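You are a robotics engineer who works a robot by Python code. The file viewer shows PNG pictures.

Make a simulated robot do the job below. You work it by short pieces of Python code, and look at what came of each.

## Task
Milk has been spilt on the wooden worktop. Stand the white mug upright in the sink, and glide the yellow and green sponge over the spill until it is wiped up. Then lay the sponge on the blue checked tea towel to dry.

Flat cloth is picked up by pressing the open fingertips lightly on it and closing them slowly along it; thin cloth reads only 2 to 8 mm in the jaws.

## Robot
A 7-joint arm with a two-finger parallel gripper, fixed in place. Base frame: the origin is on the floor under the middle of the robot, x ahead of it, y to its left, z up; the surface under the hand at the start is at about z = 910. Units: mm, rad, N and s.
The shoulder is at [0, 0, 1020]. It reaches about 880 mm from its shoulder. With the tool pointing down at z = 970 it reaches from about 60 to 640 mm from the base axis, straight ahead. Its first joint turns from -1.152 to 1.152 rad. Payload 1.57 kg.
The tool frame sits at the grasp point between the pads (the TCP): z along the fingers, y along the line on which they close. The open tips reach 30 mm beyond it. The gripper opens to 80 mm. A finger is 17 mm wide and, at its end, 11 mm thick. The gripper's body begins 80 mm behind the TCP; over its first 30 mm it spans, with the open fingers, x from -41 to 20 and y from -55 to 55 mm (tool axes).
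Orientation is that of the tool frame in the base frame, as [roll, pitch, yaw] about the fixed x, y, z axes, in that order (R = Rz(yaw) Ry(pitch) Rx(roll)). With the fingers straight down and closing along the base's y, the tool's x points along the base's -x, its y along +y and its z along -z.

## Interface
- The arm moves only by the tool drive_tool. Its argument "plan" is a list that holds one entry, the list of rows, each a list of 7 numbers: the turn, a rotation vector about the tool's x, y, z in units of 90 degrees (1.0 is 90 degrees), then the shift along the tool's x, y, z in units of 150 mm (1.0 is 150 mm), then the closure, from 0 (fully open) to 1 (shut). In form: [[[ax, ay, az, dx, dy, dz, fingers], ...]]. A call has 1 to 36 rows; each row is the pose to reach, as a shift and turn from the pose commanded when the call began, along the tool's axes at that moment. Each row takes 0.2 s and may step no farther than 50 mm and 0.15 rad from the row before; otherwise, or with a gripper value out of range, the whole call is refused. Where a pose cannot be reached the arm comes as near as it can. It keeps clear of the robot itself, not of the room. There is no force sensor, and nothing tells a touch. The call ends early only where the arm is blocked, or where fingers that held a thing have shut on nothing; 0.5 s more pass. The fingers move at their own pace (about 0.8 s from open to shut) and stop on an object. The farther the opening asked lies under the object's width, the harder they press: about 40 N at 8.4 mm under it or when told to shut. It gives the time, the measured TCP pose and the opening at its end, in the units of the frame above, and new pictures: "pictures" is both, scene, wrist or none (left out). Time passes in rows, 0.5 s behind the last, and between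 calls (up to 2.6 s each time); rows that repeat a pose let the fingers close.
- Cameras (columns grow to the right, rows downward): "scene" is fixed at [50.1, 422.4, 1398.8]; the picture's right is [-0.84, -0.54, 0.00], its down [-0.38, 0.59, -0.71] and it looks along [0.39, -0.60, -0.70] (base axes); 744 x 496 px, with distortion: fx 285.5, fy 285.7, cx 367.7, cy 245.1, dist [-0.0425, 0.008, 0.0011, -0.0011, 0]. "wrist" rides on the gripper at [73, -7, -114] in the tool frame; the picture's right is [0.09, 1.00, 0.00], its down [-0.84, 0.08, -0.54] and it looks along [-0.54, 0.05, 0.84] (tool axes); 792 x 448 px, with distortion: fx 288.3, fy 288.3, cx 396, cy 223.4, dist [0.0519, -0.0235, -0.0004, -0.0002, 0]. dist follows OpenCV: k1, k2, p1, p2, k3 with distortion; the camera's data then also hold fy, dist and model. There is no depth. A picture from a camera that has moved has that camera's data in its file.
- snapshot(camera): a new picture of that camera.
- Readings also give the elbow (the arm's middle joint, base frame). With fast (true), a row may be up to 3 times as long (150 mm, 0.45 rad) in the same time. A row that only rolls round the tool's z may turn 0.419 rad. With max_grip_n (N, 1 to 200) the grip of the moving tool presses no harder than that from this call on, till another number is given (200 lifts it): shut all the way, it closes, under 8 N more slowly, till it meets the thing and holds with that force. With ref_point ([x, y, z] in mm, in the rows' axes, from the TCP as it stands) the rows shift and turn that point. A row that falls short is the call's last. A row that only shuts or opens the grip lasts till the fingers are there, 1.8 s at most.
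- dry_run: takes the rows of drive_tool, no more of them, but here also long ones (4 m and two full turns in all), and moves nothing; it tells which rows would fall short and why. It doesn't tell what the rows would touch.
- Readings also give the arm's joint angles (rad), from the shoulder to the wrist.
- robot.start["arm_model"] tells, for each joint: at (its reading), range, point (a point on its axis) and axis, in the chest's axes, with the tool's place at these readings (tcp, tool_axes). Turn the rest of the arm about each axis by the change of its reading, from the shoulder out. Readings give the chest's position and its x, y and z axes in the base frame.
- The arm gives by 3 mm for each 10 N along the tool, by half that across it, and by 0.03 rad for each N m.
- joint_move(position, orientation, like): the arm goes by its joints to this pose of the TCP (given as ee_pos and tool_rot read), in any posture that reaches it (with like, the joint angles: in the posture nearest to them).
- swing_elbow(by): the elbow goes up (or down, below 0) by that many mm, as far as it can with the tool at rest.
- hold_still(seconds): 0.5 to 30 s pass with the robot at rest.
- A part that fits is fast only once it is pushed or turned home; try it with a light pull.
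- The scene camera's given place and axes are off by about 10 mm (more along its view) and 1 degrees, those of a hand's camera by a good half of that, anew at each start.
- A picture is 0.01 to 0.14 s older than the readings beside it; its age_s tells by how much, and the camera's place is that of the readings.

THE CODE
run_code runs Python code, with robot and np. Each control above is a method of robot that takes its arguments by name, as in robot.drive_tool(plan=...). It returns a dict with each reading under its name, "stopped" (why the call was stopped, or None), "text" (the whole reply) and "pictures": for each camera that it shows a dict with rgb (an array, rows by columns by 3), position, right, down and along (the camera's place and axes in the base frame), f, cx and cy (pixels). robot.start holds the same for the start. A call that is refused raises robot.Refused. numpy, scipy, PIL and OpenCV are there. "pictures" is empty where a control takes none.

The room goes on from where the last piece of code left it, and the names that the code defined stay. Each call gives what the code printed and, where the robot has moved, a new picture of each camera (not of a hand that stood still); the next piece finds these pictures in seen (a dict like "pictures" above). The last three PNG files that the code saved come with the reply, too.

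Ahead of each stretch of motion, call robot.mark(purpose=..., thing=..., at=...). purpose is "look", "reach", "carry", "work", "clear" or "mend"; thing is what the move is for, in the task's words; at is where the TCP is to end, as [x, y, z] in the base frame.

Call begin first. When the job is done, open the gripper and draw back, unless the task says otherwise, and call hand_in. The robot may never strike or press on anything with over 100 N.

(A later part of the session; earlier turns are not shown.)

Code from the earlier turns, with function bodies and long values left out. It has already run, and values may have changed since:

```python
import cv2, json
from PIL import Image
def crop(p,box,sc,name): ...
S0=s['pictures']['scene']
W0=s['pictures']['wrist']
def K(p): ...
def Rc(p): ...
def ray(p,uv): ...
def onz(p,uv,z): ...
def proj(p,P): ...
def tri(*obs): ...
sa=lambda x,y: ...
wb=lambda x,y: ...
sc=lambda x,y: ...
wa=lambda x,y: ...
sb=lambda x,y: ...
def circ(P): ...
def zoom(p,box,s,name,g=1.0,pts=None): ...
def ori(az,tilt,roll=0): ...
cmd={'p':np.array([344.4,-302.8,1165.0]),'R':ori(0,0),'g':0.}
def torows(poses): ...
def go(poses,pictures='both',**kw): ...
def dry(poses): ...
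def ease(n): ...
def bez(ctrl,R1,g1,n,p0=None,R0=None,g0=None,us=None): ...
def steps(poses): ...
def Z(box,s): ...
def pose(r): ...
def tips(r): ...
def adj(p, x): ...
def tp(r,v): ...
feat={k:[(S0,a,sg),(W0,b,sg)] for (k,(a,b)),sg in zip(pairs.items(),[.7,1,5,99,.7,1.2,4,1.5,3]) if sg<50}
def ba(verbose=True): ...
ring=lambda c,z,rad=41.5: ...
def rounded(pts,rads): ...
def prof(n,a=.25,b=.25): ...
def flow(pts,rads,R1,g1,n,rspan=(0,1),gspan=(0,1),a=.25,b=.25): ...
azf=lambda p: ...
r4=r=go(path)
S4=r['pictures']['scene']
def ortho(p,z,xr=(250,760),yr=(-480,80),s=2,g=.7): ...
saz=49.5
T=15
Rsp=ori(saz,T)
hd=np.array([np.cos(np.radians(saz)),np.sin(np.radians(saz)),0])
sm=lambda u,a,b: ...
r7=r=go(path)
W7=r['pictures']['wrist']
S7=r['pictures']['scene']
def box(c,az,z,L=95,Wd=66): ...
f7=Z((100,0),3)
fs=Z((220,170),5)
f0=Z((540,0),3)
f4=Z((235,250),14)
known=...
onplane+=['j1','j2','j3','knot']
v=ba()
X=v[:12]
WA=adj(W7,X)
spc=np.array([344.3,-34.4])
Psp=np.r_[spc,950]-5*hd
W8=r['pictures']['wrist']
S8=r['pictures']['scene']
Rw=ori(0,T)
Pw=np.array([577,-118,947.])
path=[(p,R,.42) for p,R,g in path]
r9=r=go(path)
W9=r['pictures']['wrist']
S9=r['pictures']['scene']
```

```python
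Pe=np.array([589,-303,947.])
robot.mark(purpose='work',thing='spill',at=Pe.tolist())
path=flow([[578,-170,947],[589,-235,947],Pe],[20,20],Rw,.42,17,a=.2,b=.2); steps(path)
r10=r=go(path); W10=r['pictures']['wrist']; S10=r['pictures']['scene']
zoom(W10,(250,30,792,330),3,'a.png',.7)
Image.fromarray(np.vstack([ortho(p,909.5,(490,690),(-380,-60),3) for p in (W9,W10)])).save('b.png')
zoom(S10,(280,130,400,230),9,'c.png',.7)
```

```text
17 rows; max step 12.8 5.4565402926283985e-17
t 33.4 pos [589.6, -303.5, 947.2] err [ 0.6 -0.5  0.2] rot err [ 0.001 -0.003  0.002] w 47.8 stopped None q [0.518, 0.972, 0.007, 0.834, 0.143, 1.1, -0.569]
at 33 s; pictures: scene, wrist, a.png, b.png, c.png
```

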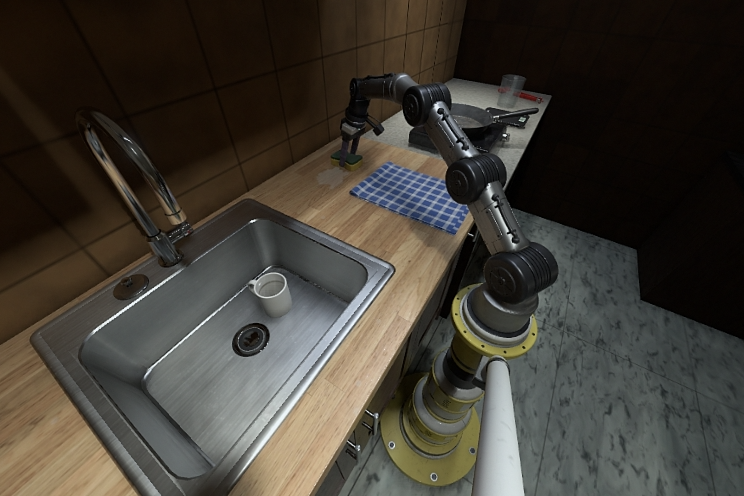

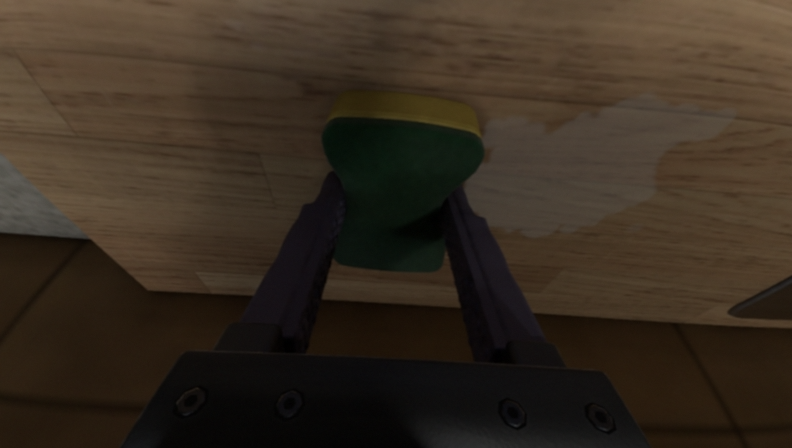

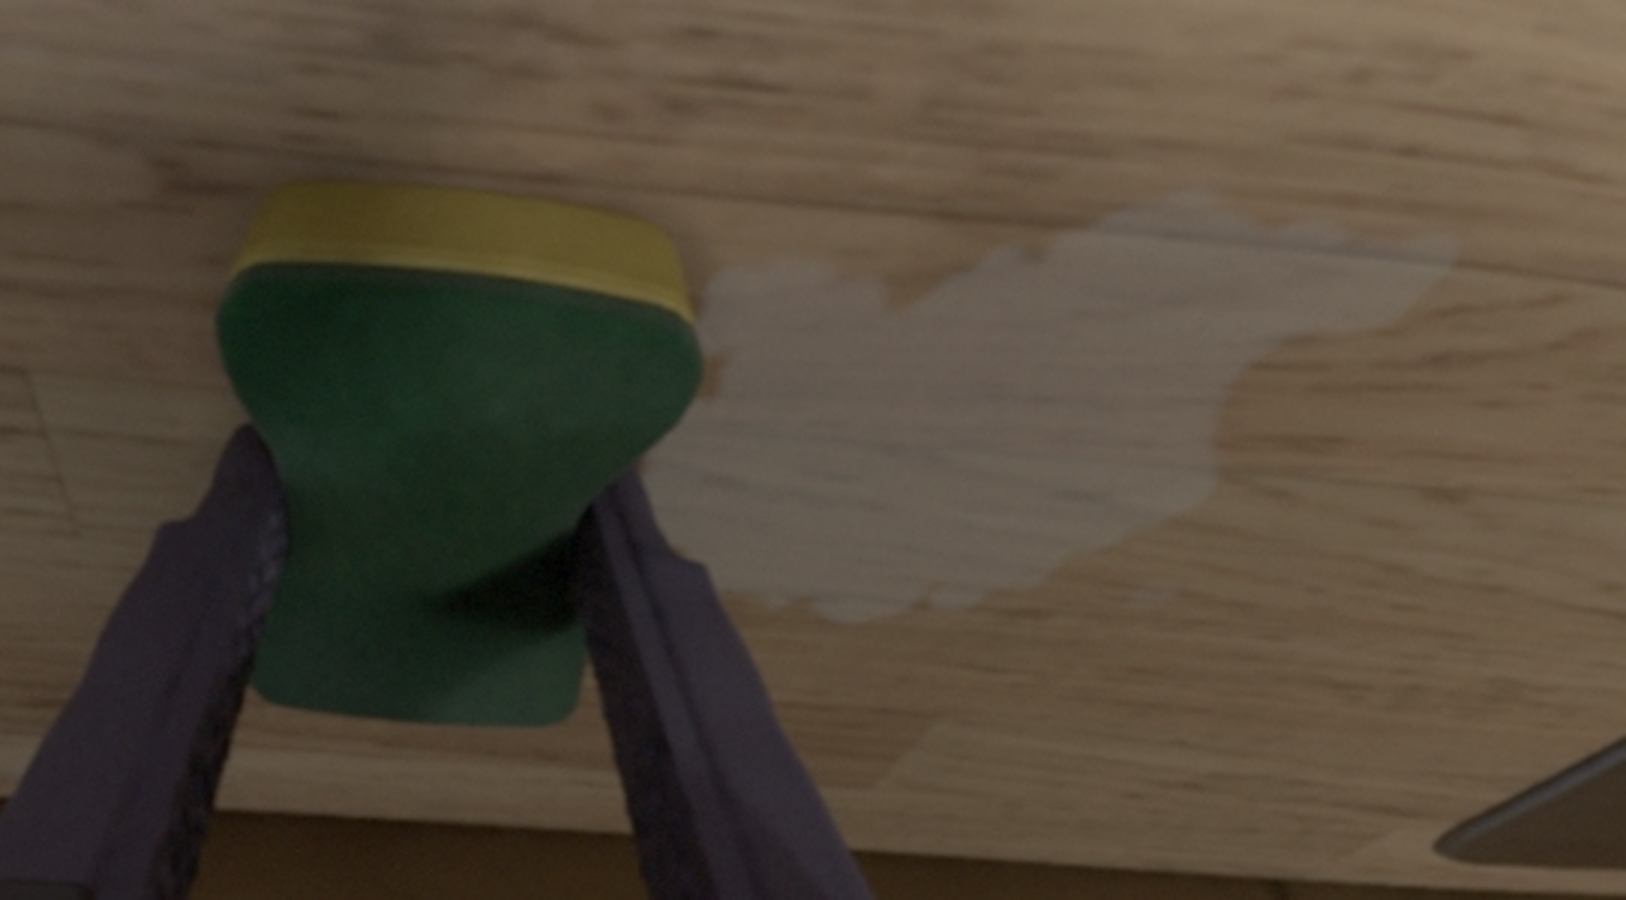

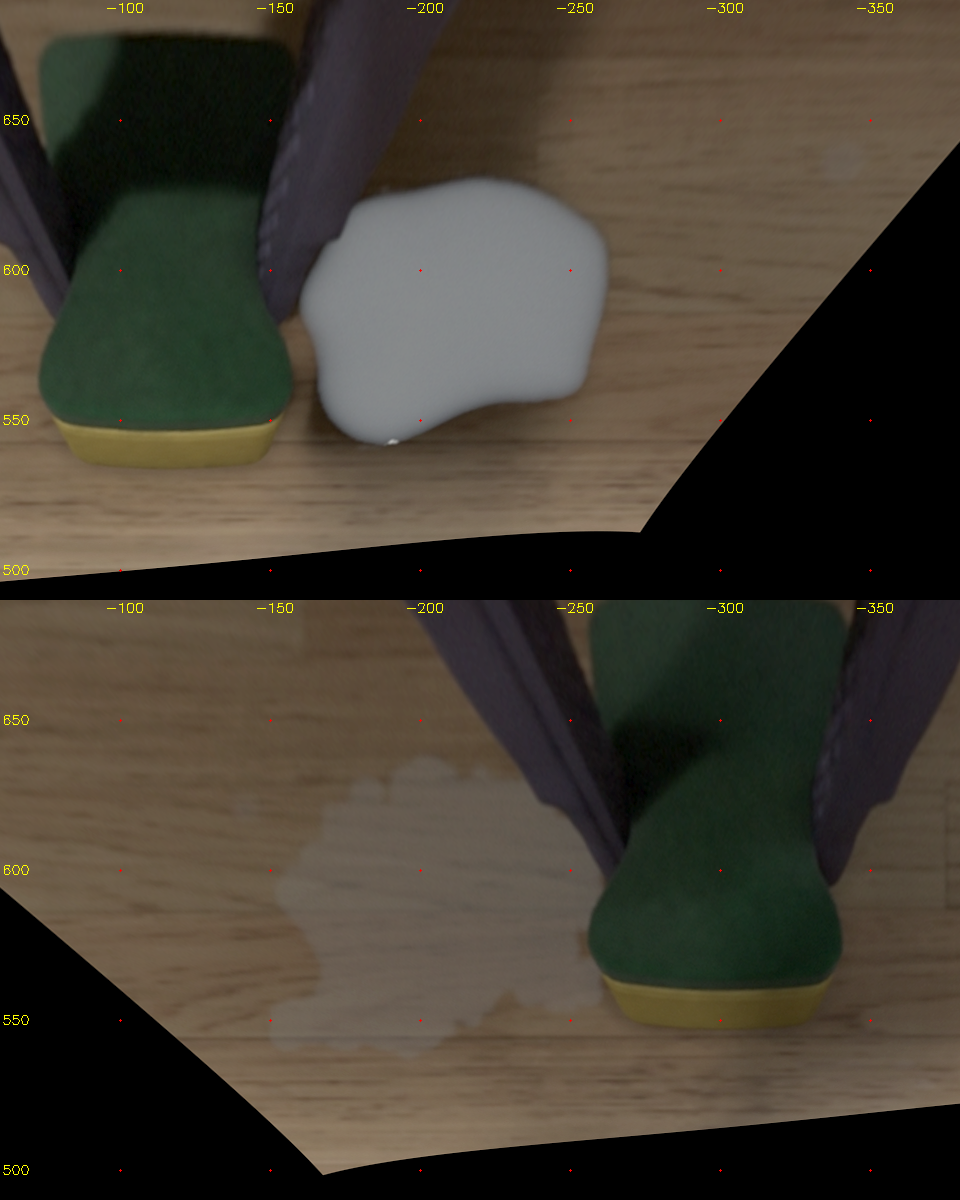

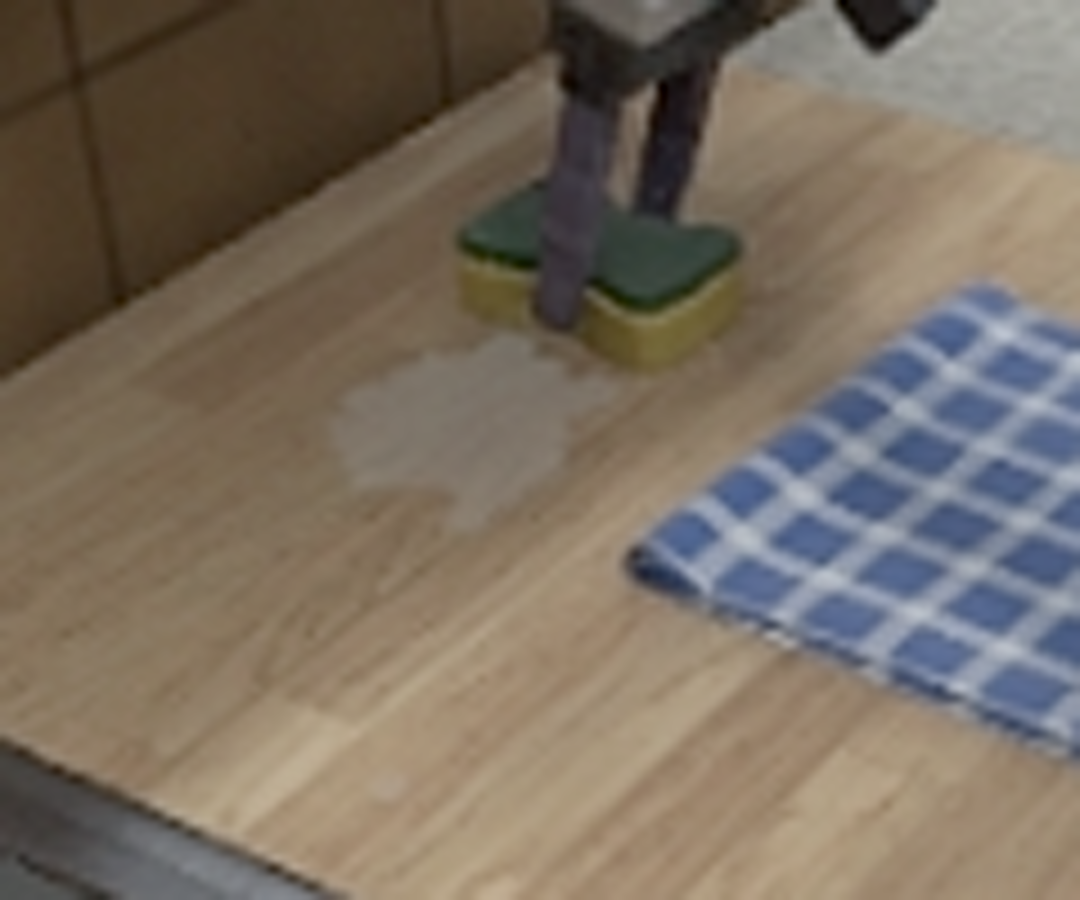

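```python
Pe=np.array([575,-308,946.])
robot.mark(purpose='work',thing='spill',at=Pe.tolist())
path=flow([[596,-270,946],[596,-118,946],[571,-118,946],Pe],[12,(25,12),(12,25)],Rw,.42,34,a=.1,b=.1); steps(path)
r11=r=go(path); W11=r['pictures']['wrist']; S11=r['pictures']['scene']
zoom(W11,(250,30,792,330),3,'a.png',.7)
Image.fromarray(np.vstack([ortho(p,909.5,(490,690),(-380,-60),3) for p in (W10,W11)])).save('b.png')
zoom(S11,(280,130,400,230),9,'c.png',.7)
```

```text
34 rows; max step 12.3 0.0
t 40.4 pos [575.6, -306.5, 945.7] err [ 0.6  1.5 -0.3] rot err [ 0.002 -0.001  0.002] w 47.8 stopped None q [0.534, 0.918, 0.054, 0.88, 0.152, 1.066, -0.595]
at 40 s; pictures: scene, wrist, a.png, b.png, c.png
```

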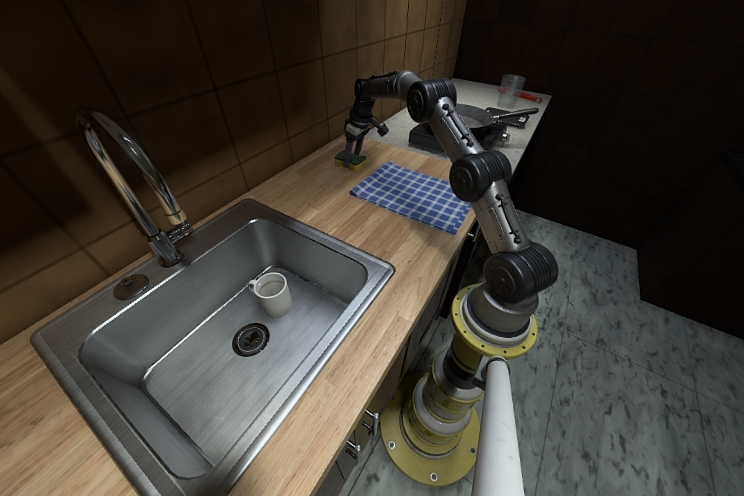

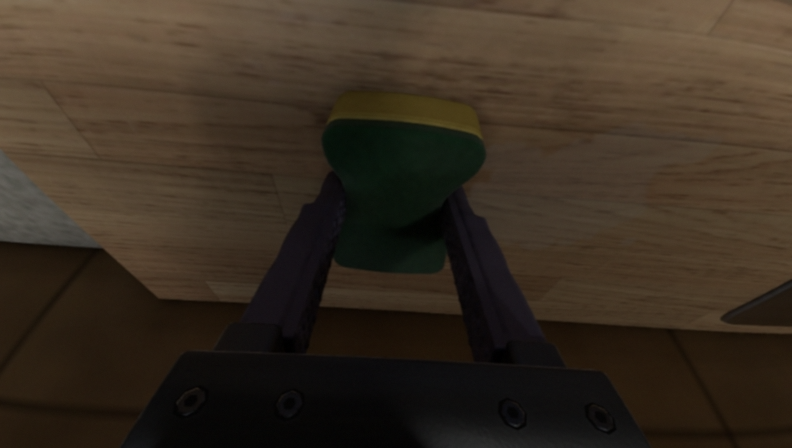

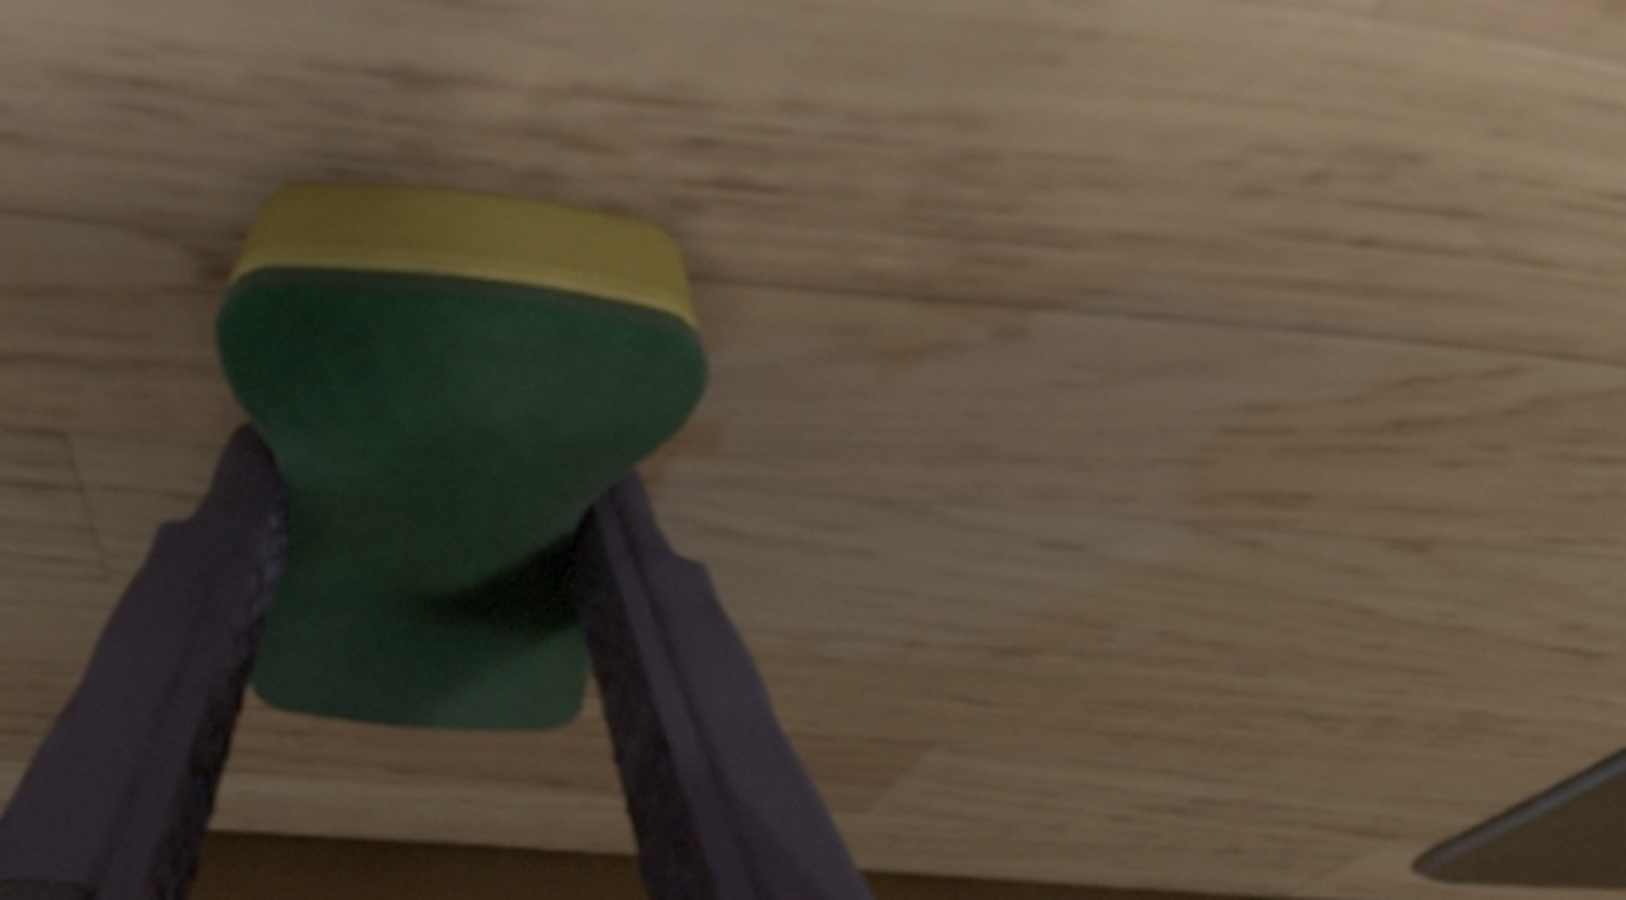

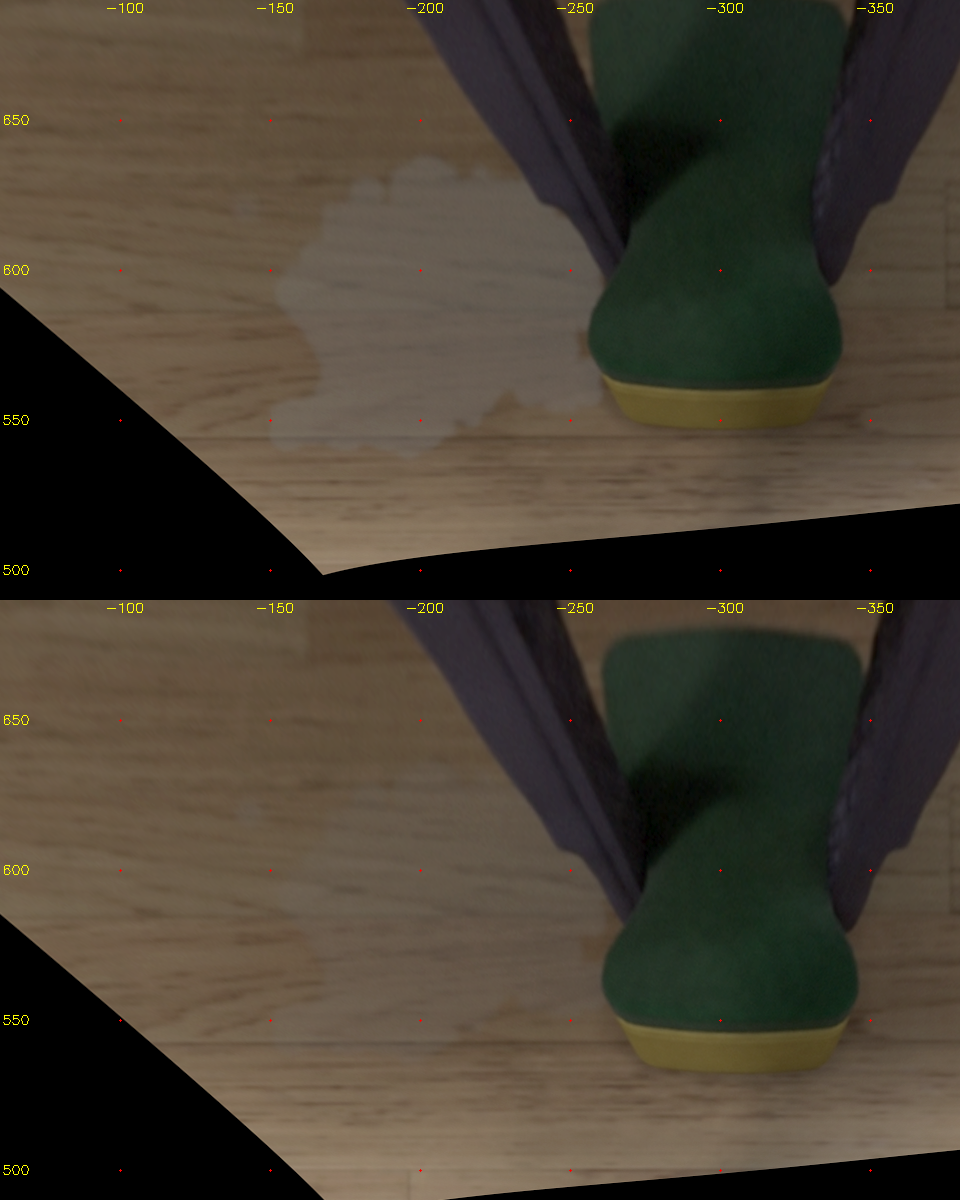

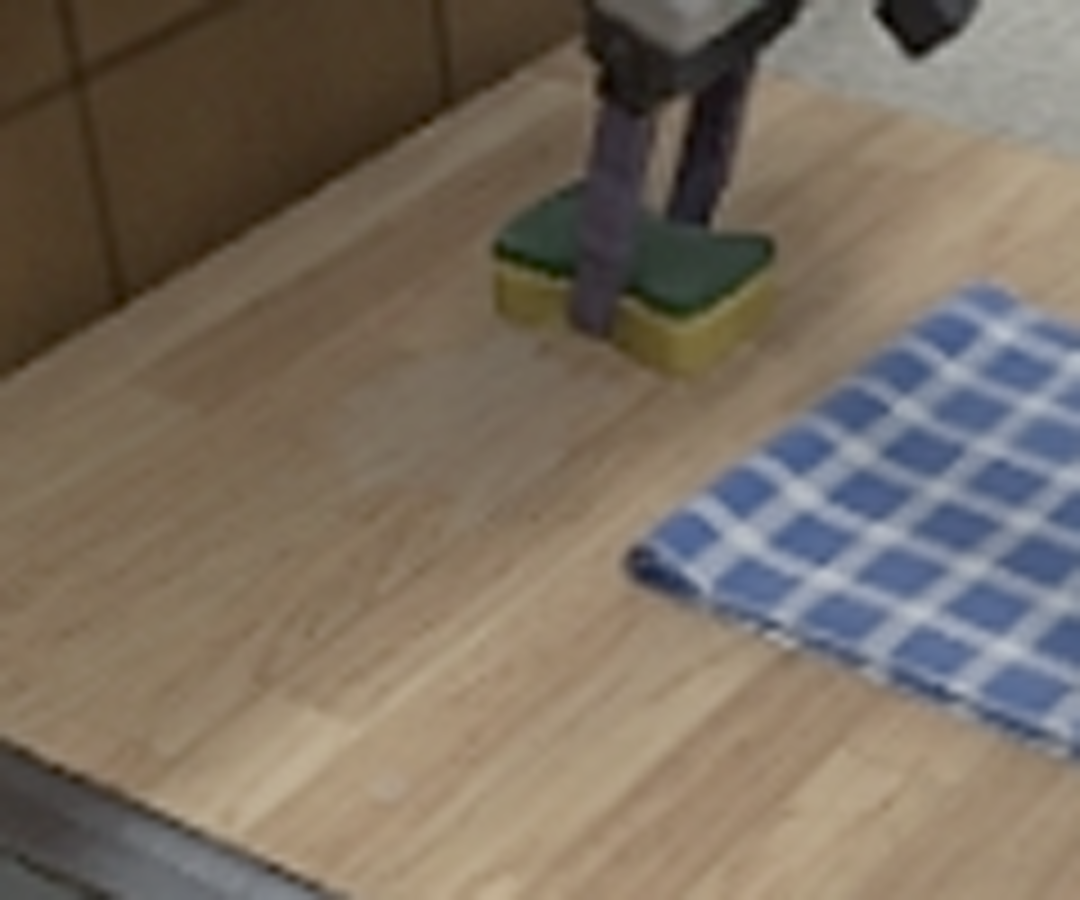

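```python
Pe=np.array([578,-310,945.5])
robot.mark(purpose='work',thing='spill',at=Pe.tolist())
path=flow([[594,-288,945.5],[594,-118,945.5],[573,-118,945.5],Pe],[14,(25,10),(10,25)],Rw,.42,35,a=.1,b=.1); steps(path)
r12=r=go(path); W12=r['pictures']['wrist']; S12=r['pictures']['scene']
zoom(W12,(250,30,792,330),3,'a.png',.7)
def chroma(p):
    o=cv2.GaussianBlur(ortho(p,909.5,(490,690),(-380,-60),2,1.).astype(np.float32),(0,0),2); c=o[...,2]/(o[...,0]+1)
    print('blue/red inside',c[160:260,240:340].mean().round(3),'outside',c[160:260,70:150].mean().round(3))
    return np.clip((c-.45)*600,0,255).astype(np.uint8)
Image.fromarray(np.hstack([chroma(p) for p in (W10,W11,W12)])).save('b.png')
zoom(S12,(280,130,400,230),9,'c.png',.7)
```

```text
35 rows; max step 12.3 0.0
t 47.7 pos [579.1, -309.8, 946.4] err [1.1 0.2 0.9] rot err [ 0.002 -0.001  0.002] w 47.8 stopped None q [0.536, 0.925, 0.068, 0.845, 0.152, 1.082, -0.593]
blue/red inside 0.712 outside 0.542
blue/red inside 0.626 outside 0.545
blue/red inside 0.564 outside 0.543
at 48 s; pictures: scene, wrist, a.png, b.png, c.png
```

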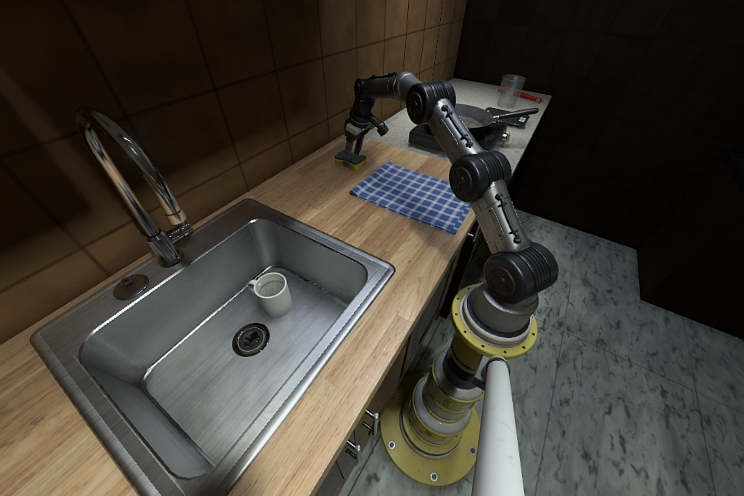

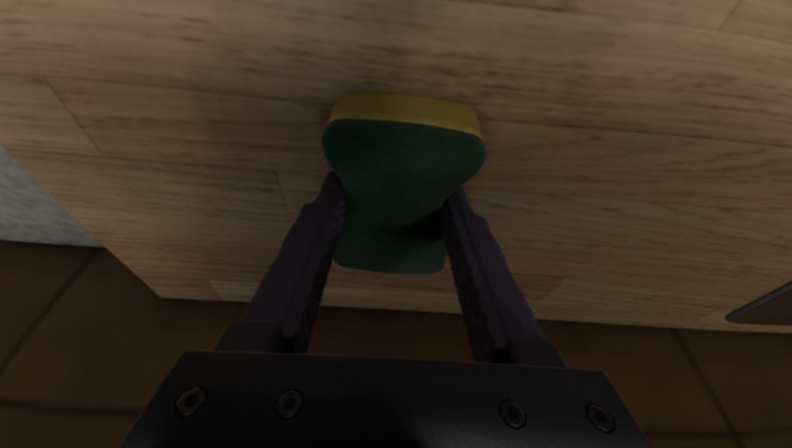

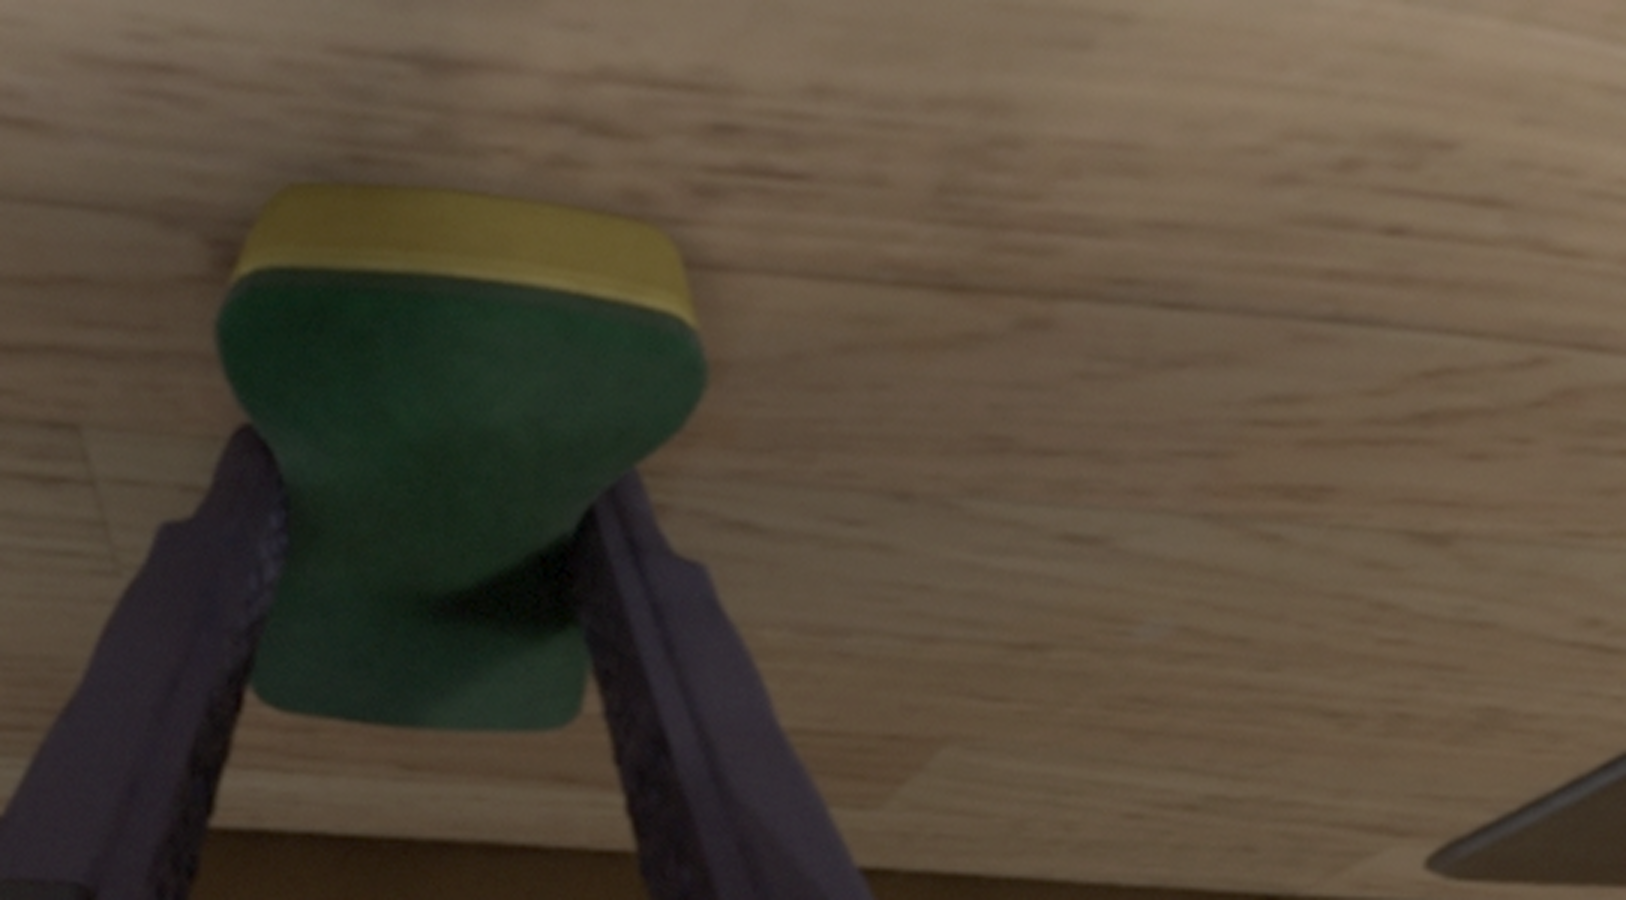

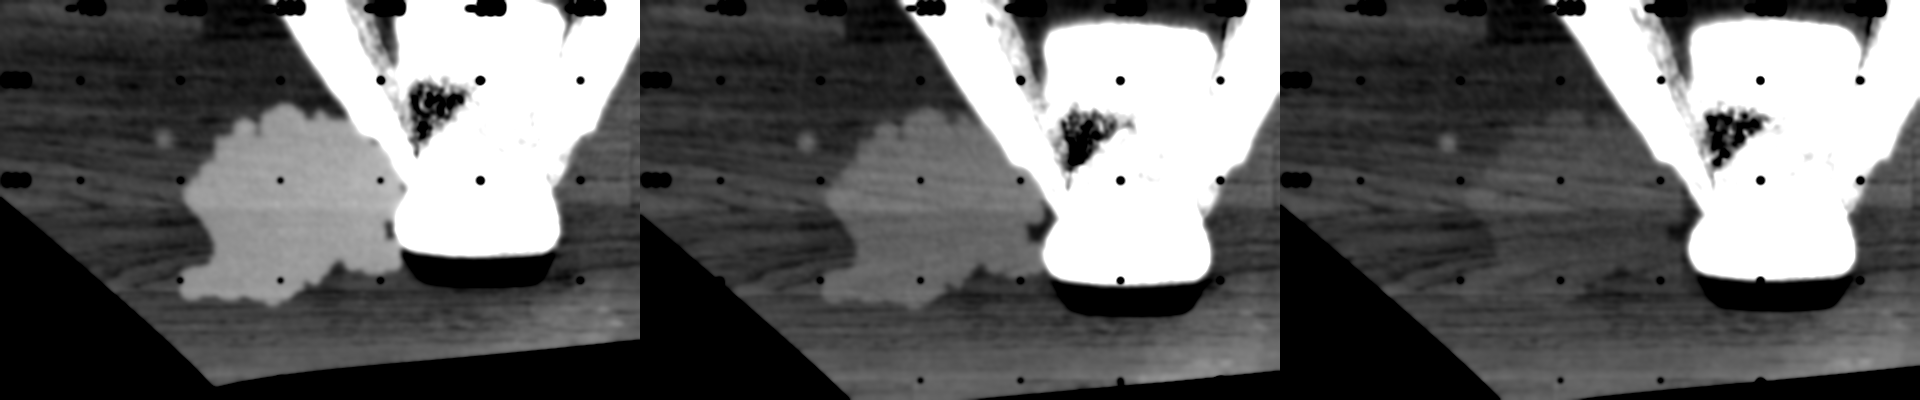

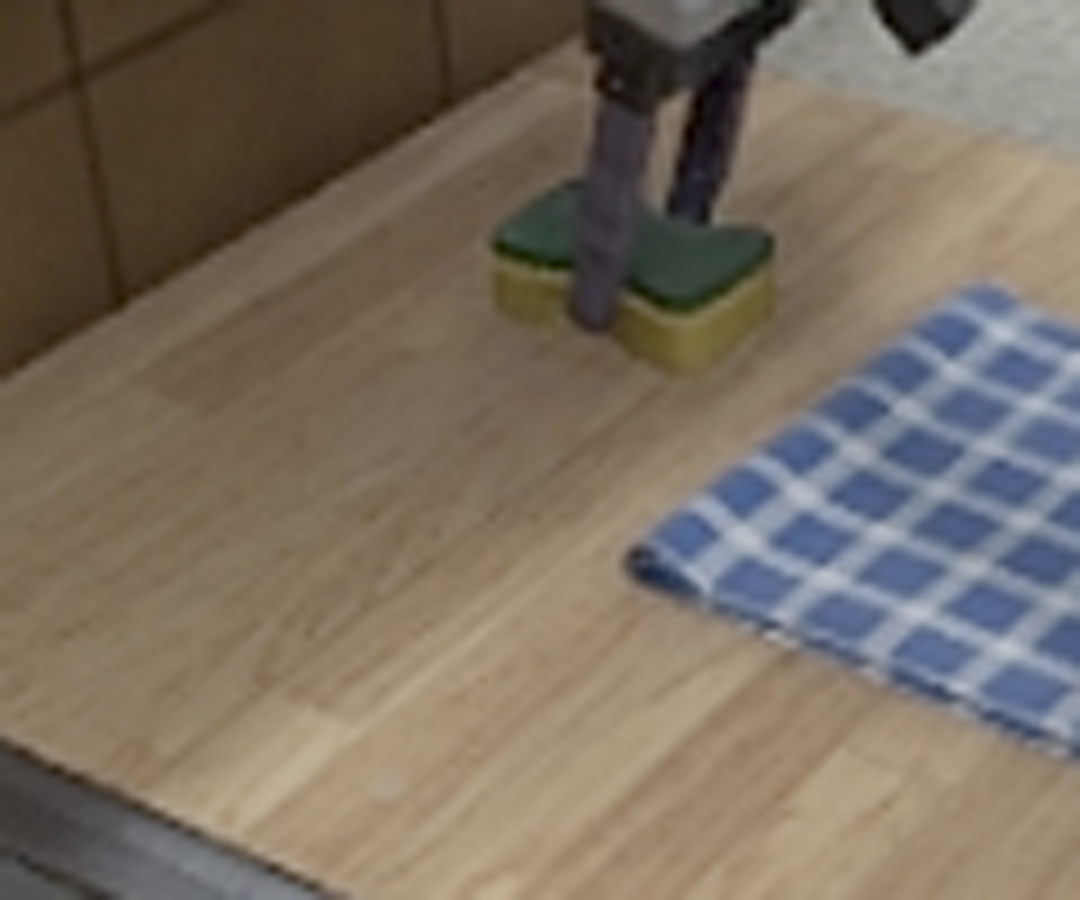

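```python
Pt=np.array([335,-268,952.5])
robot.mark(purpose='carry',thing='yellow and green sponge',at=Pt.tolist())
path=flow([cmd['p']+[-4,0,52],Pt+[4,0,47],Pt],[(38,55),(55,35)],Rw,.42,16,a=.3,b=.5); steps(path)
r13=r=go(path); W13=r['pictures']['wrist']; S13=r['pictures']['scene']
zoom(W13,(200,30,650,330),3,'a.png',.7)
Image.fromarray(np.hstack([chroma(p) for p in (S11,S12,S13)])).save('b.png')
zoom(S13,(290,120,490,250),6,'c.png',.7)
```

```text
16 rows; max step 27.1 0.0
t 51.2 pos [334.6, -268.8, 953.1] err [-0.4 -0.8  0.6] rot err [-0.004 -0.003  0.001] w 47.8 stopped None q [0.768, 0.258, 0.222, 1.868, 0.312, 0.621, -1.009]
blue/red inside 0.669 outside 0.584
blue/red inside 0.611 outside 0.584
blue/red inside 0.597 outside 0.585
at 51 s; pictures: scene, wrist, a.png, b.png, c.png
```

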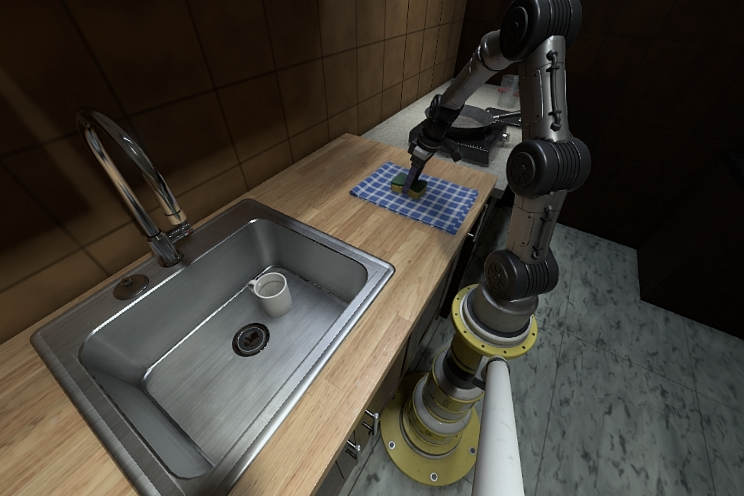

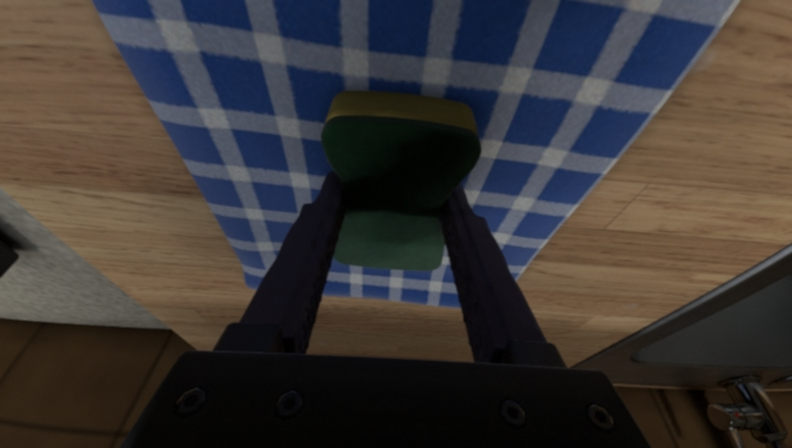

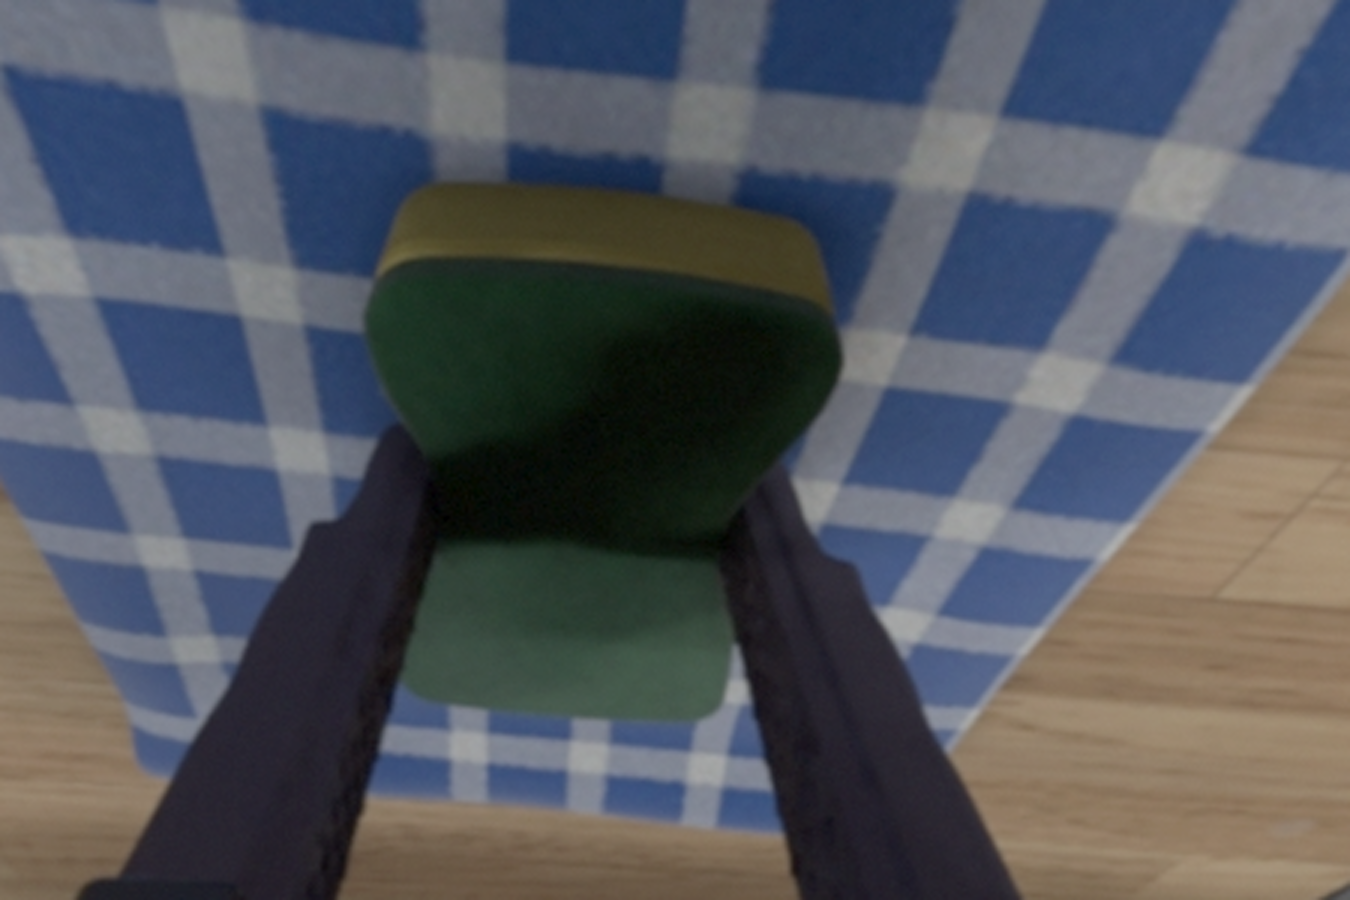

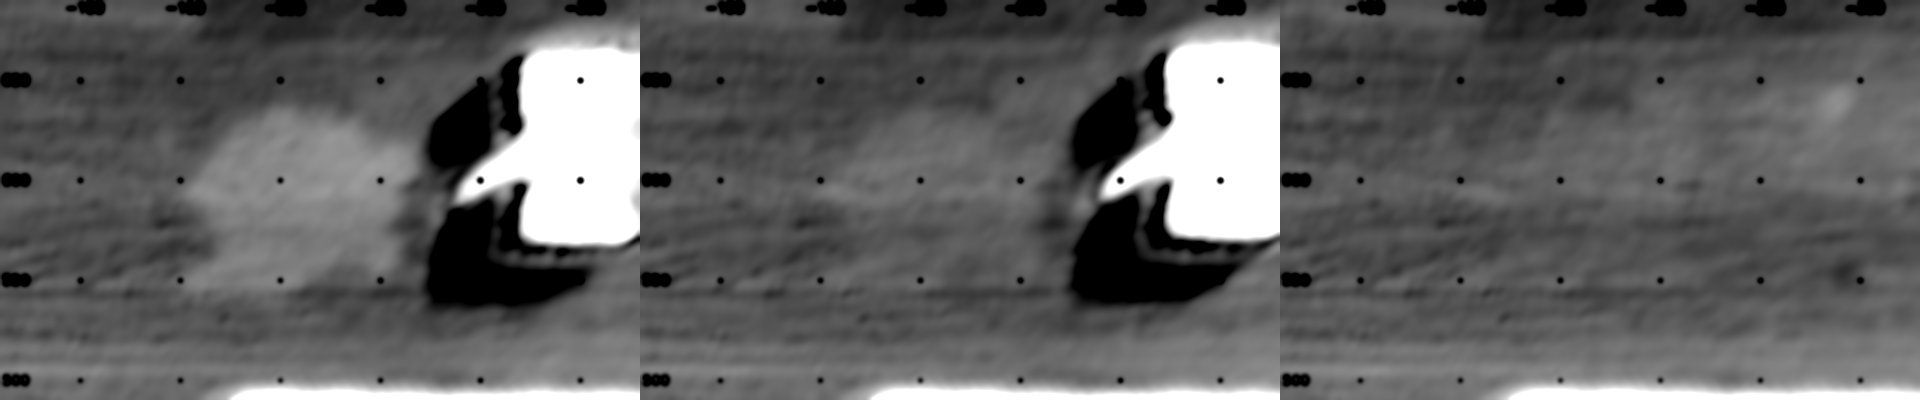

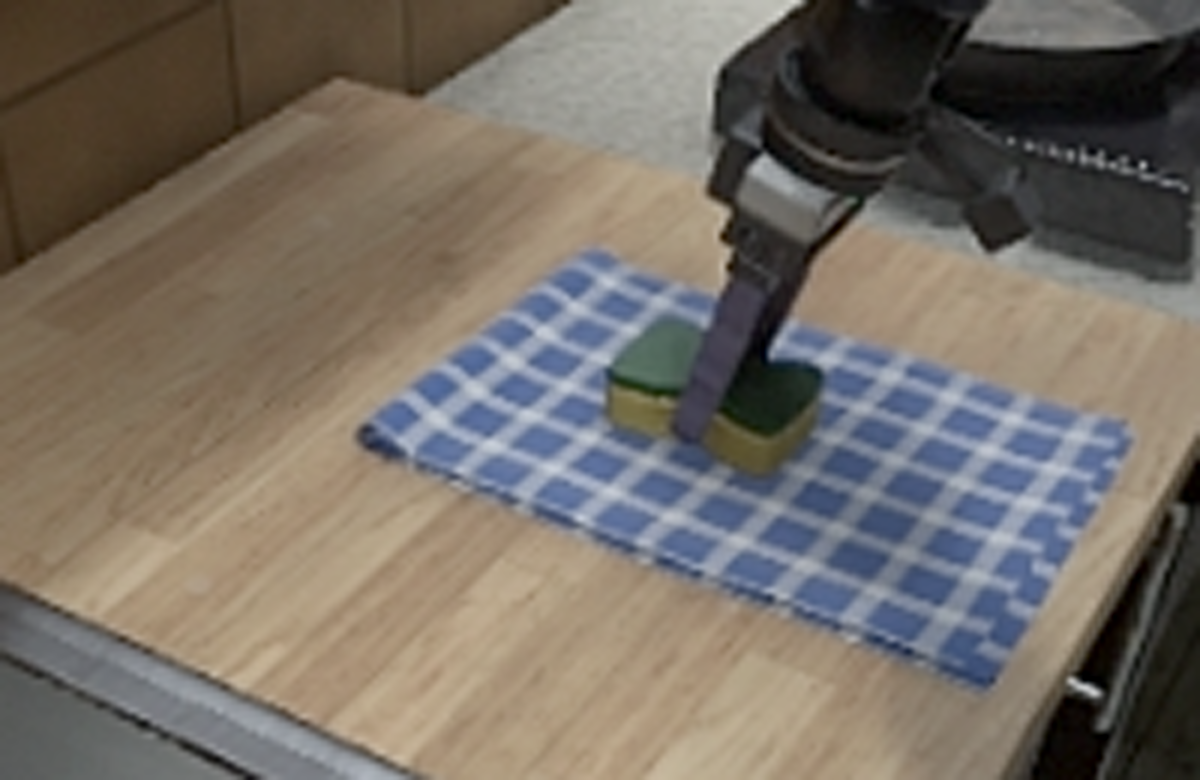

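```python
Pu=Pt-150*Rw[:,2]
robot.mark(purpose='clear',thing='yellow and green sponge',at=Pu.tolist())
path=[(Pt,Rw,0.)]+[(p,R,0.) for p,R,_ in flow([Pu],[],Rw,0,8,a=.5,b=.4)]; steps(path)
r14=r=go(path); W14=r['pictures']['wrist']; S14=r['pictures']['scene']
zoom(W14,(0,0,792,448),2,'a.png',.7)
zoom(S14,(210,110,510,370),4,'b.png',.8)
```

```text
9 rows; max step 27.9 2.8245130962030226e-17
t 53.8 pos [294.5, -269.5, 1098.3] err [-1.7 -1.5  0.9] rot err [0.003 0.002 0.   ] w 79.6 stopped None q [0.848, 0.101, 0.056, 1.756, 0.225, 1.068, -0.941]
at 54 s; pictures: scene, wrist, a.png, b.png
```

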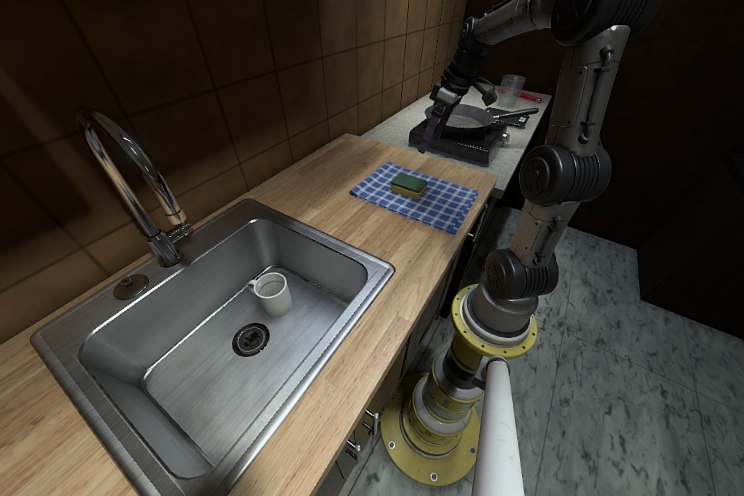

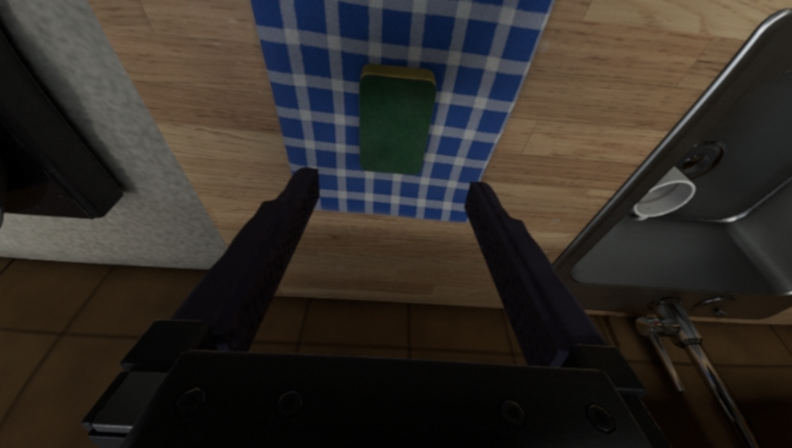

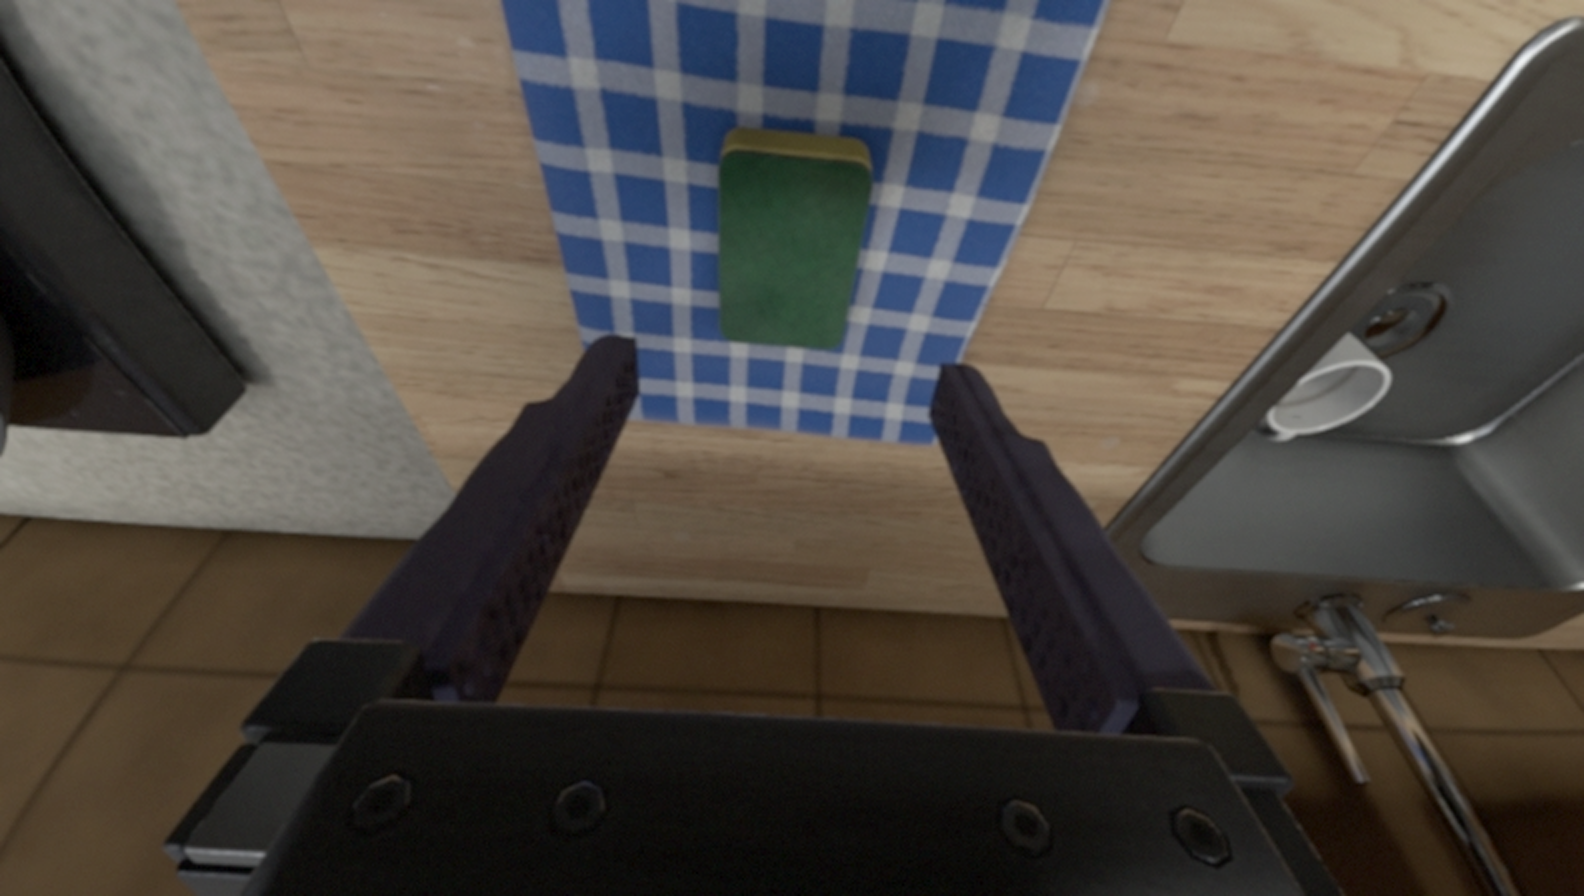

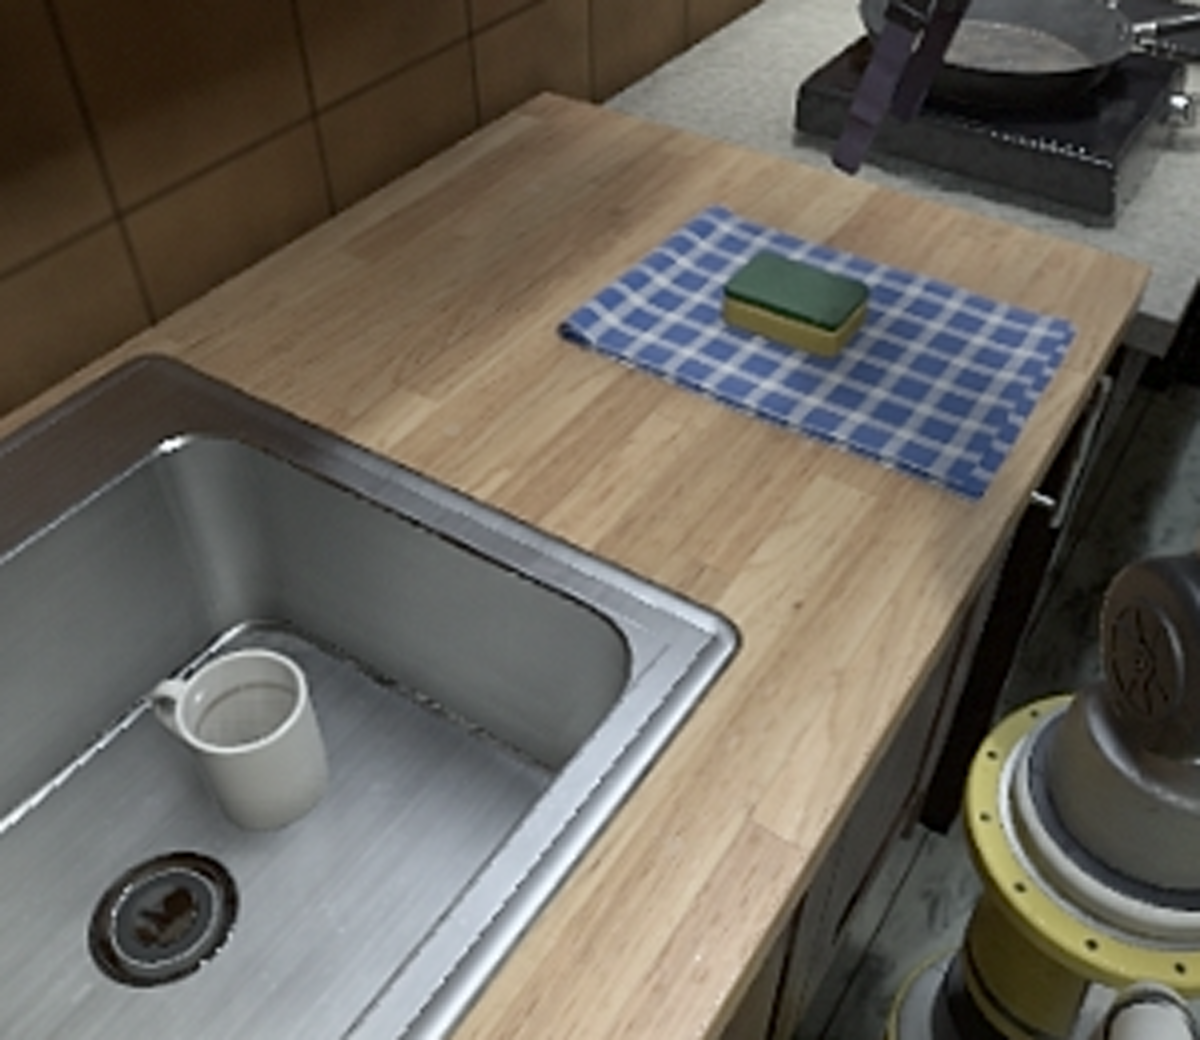

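Request:
hand_in()

```text
Handed in.
```

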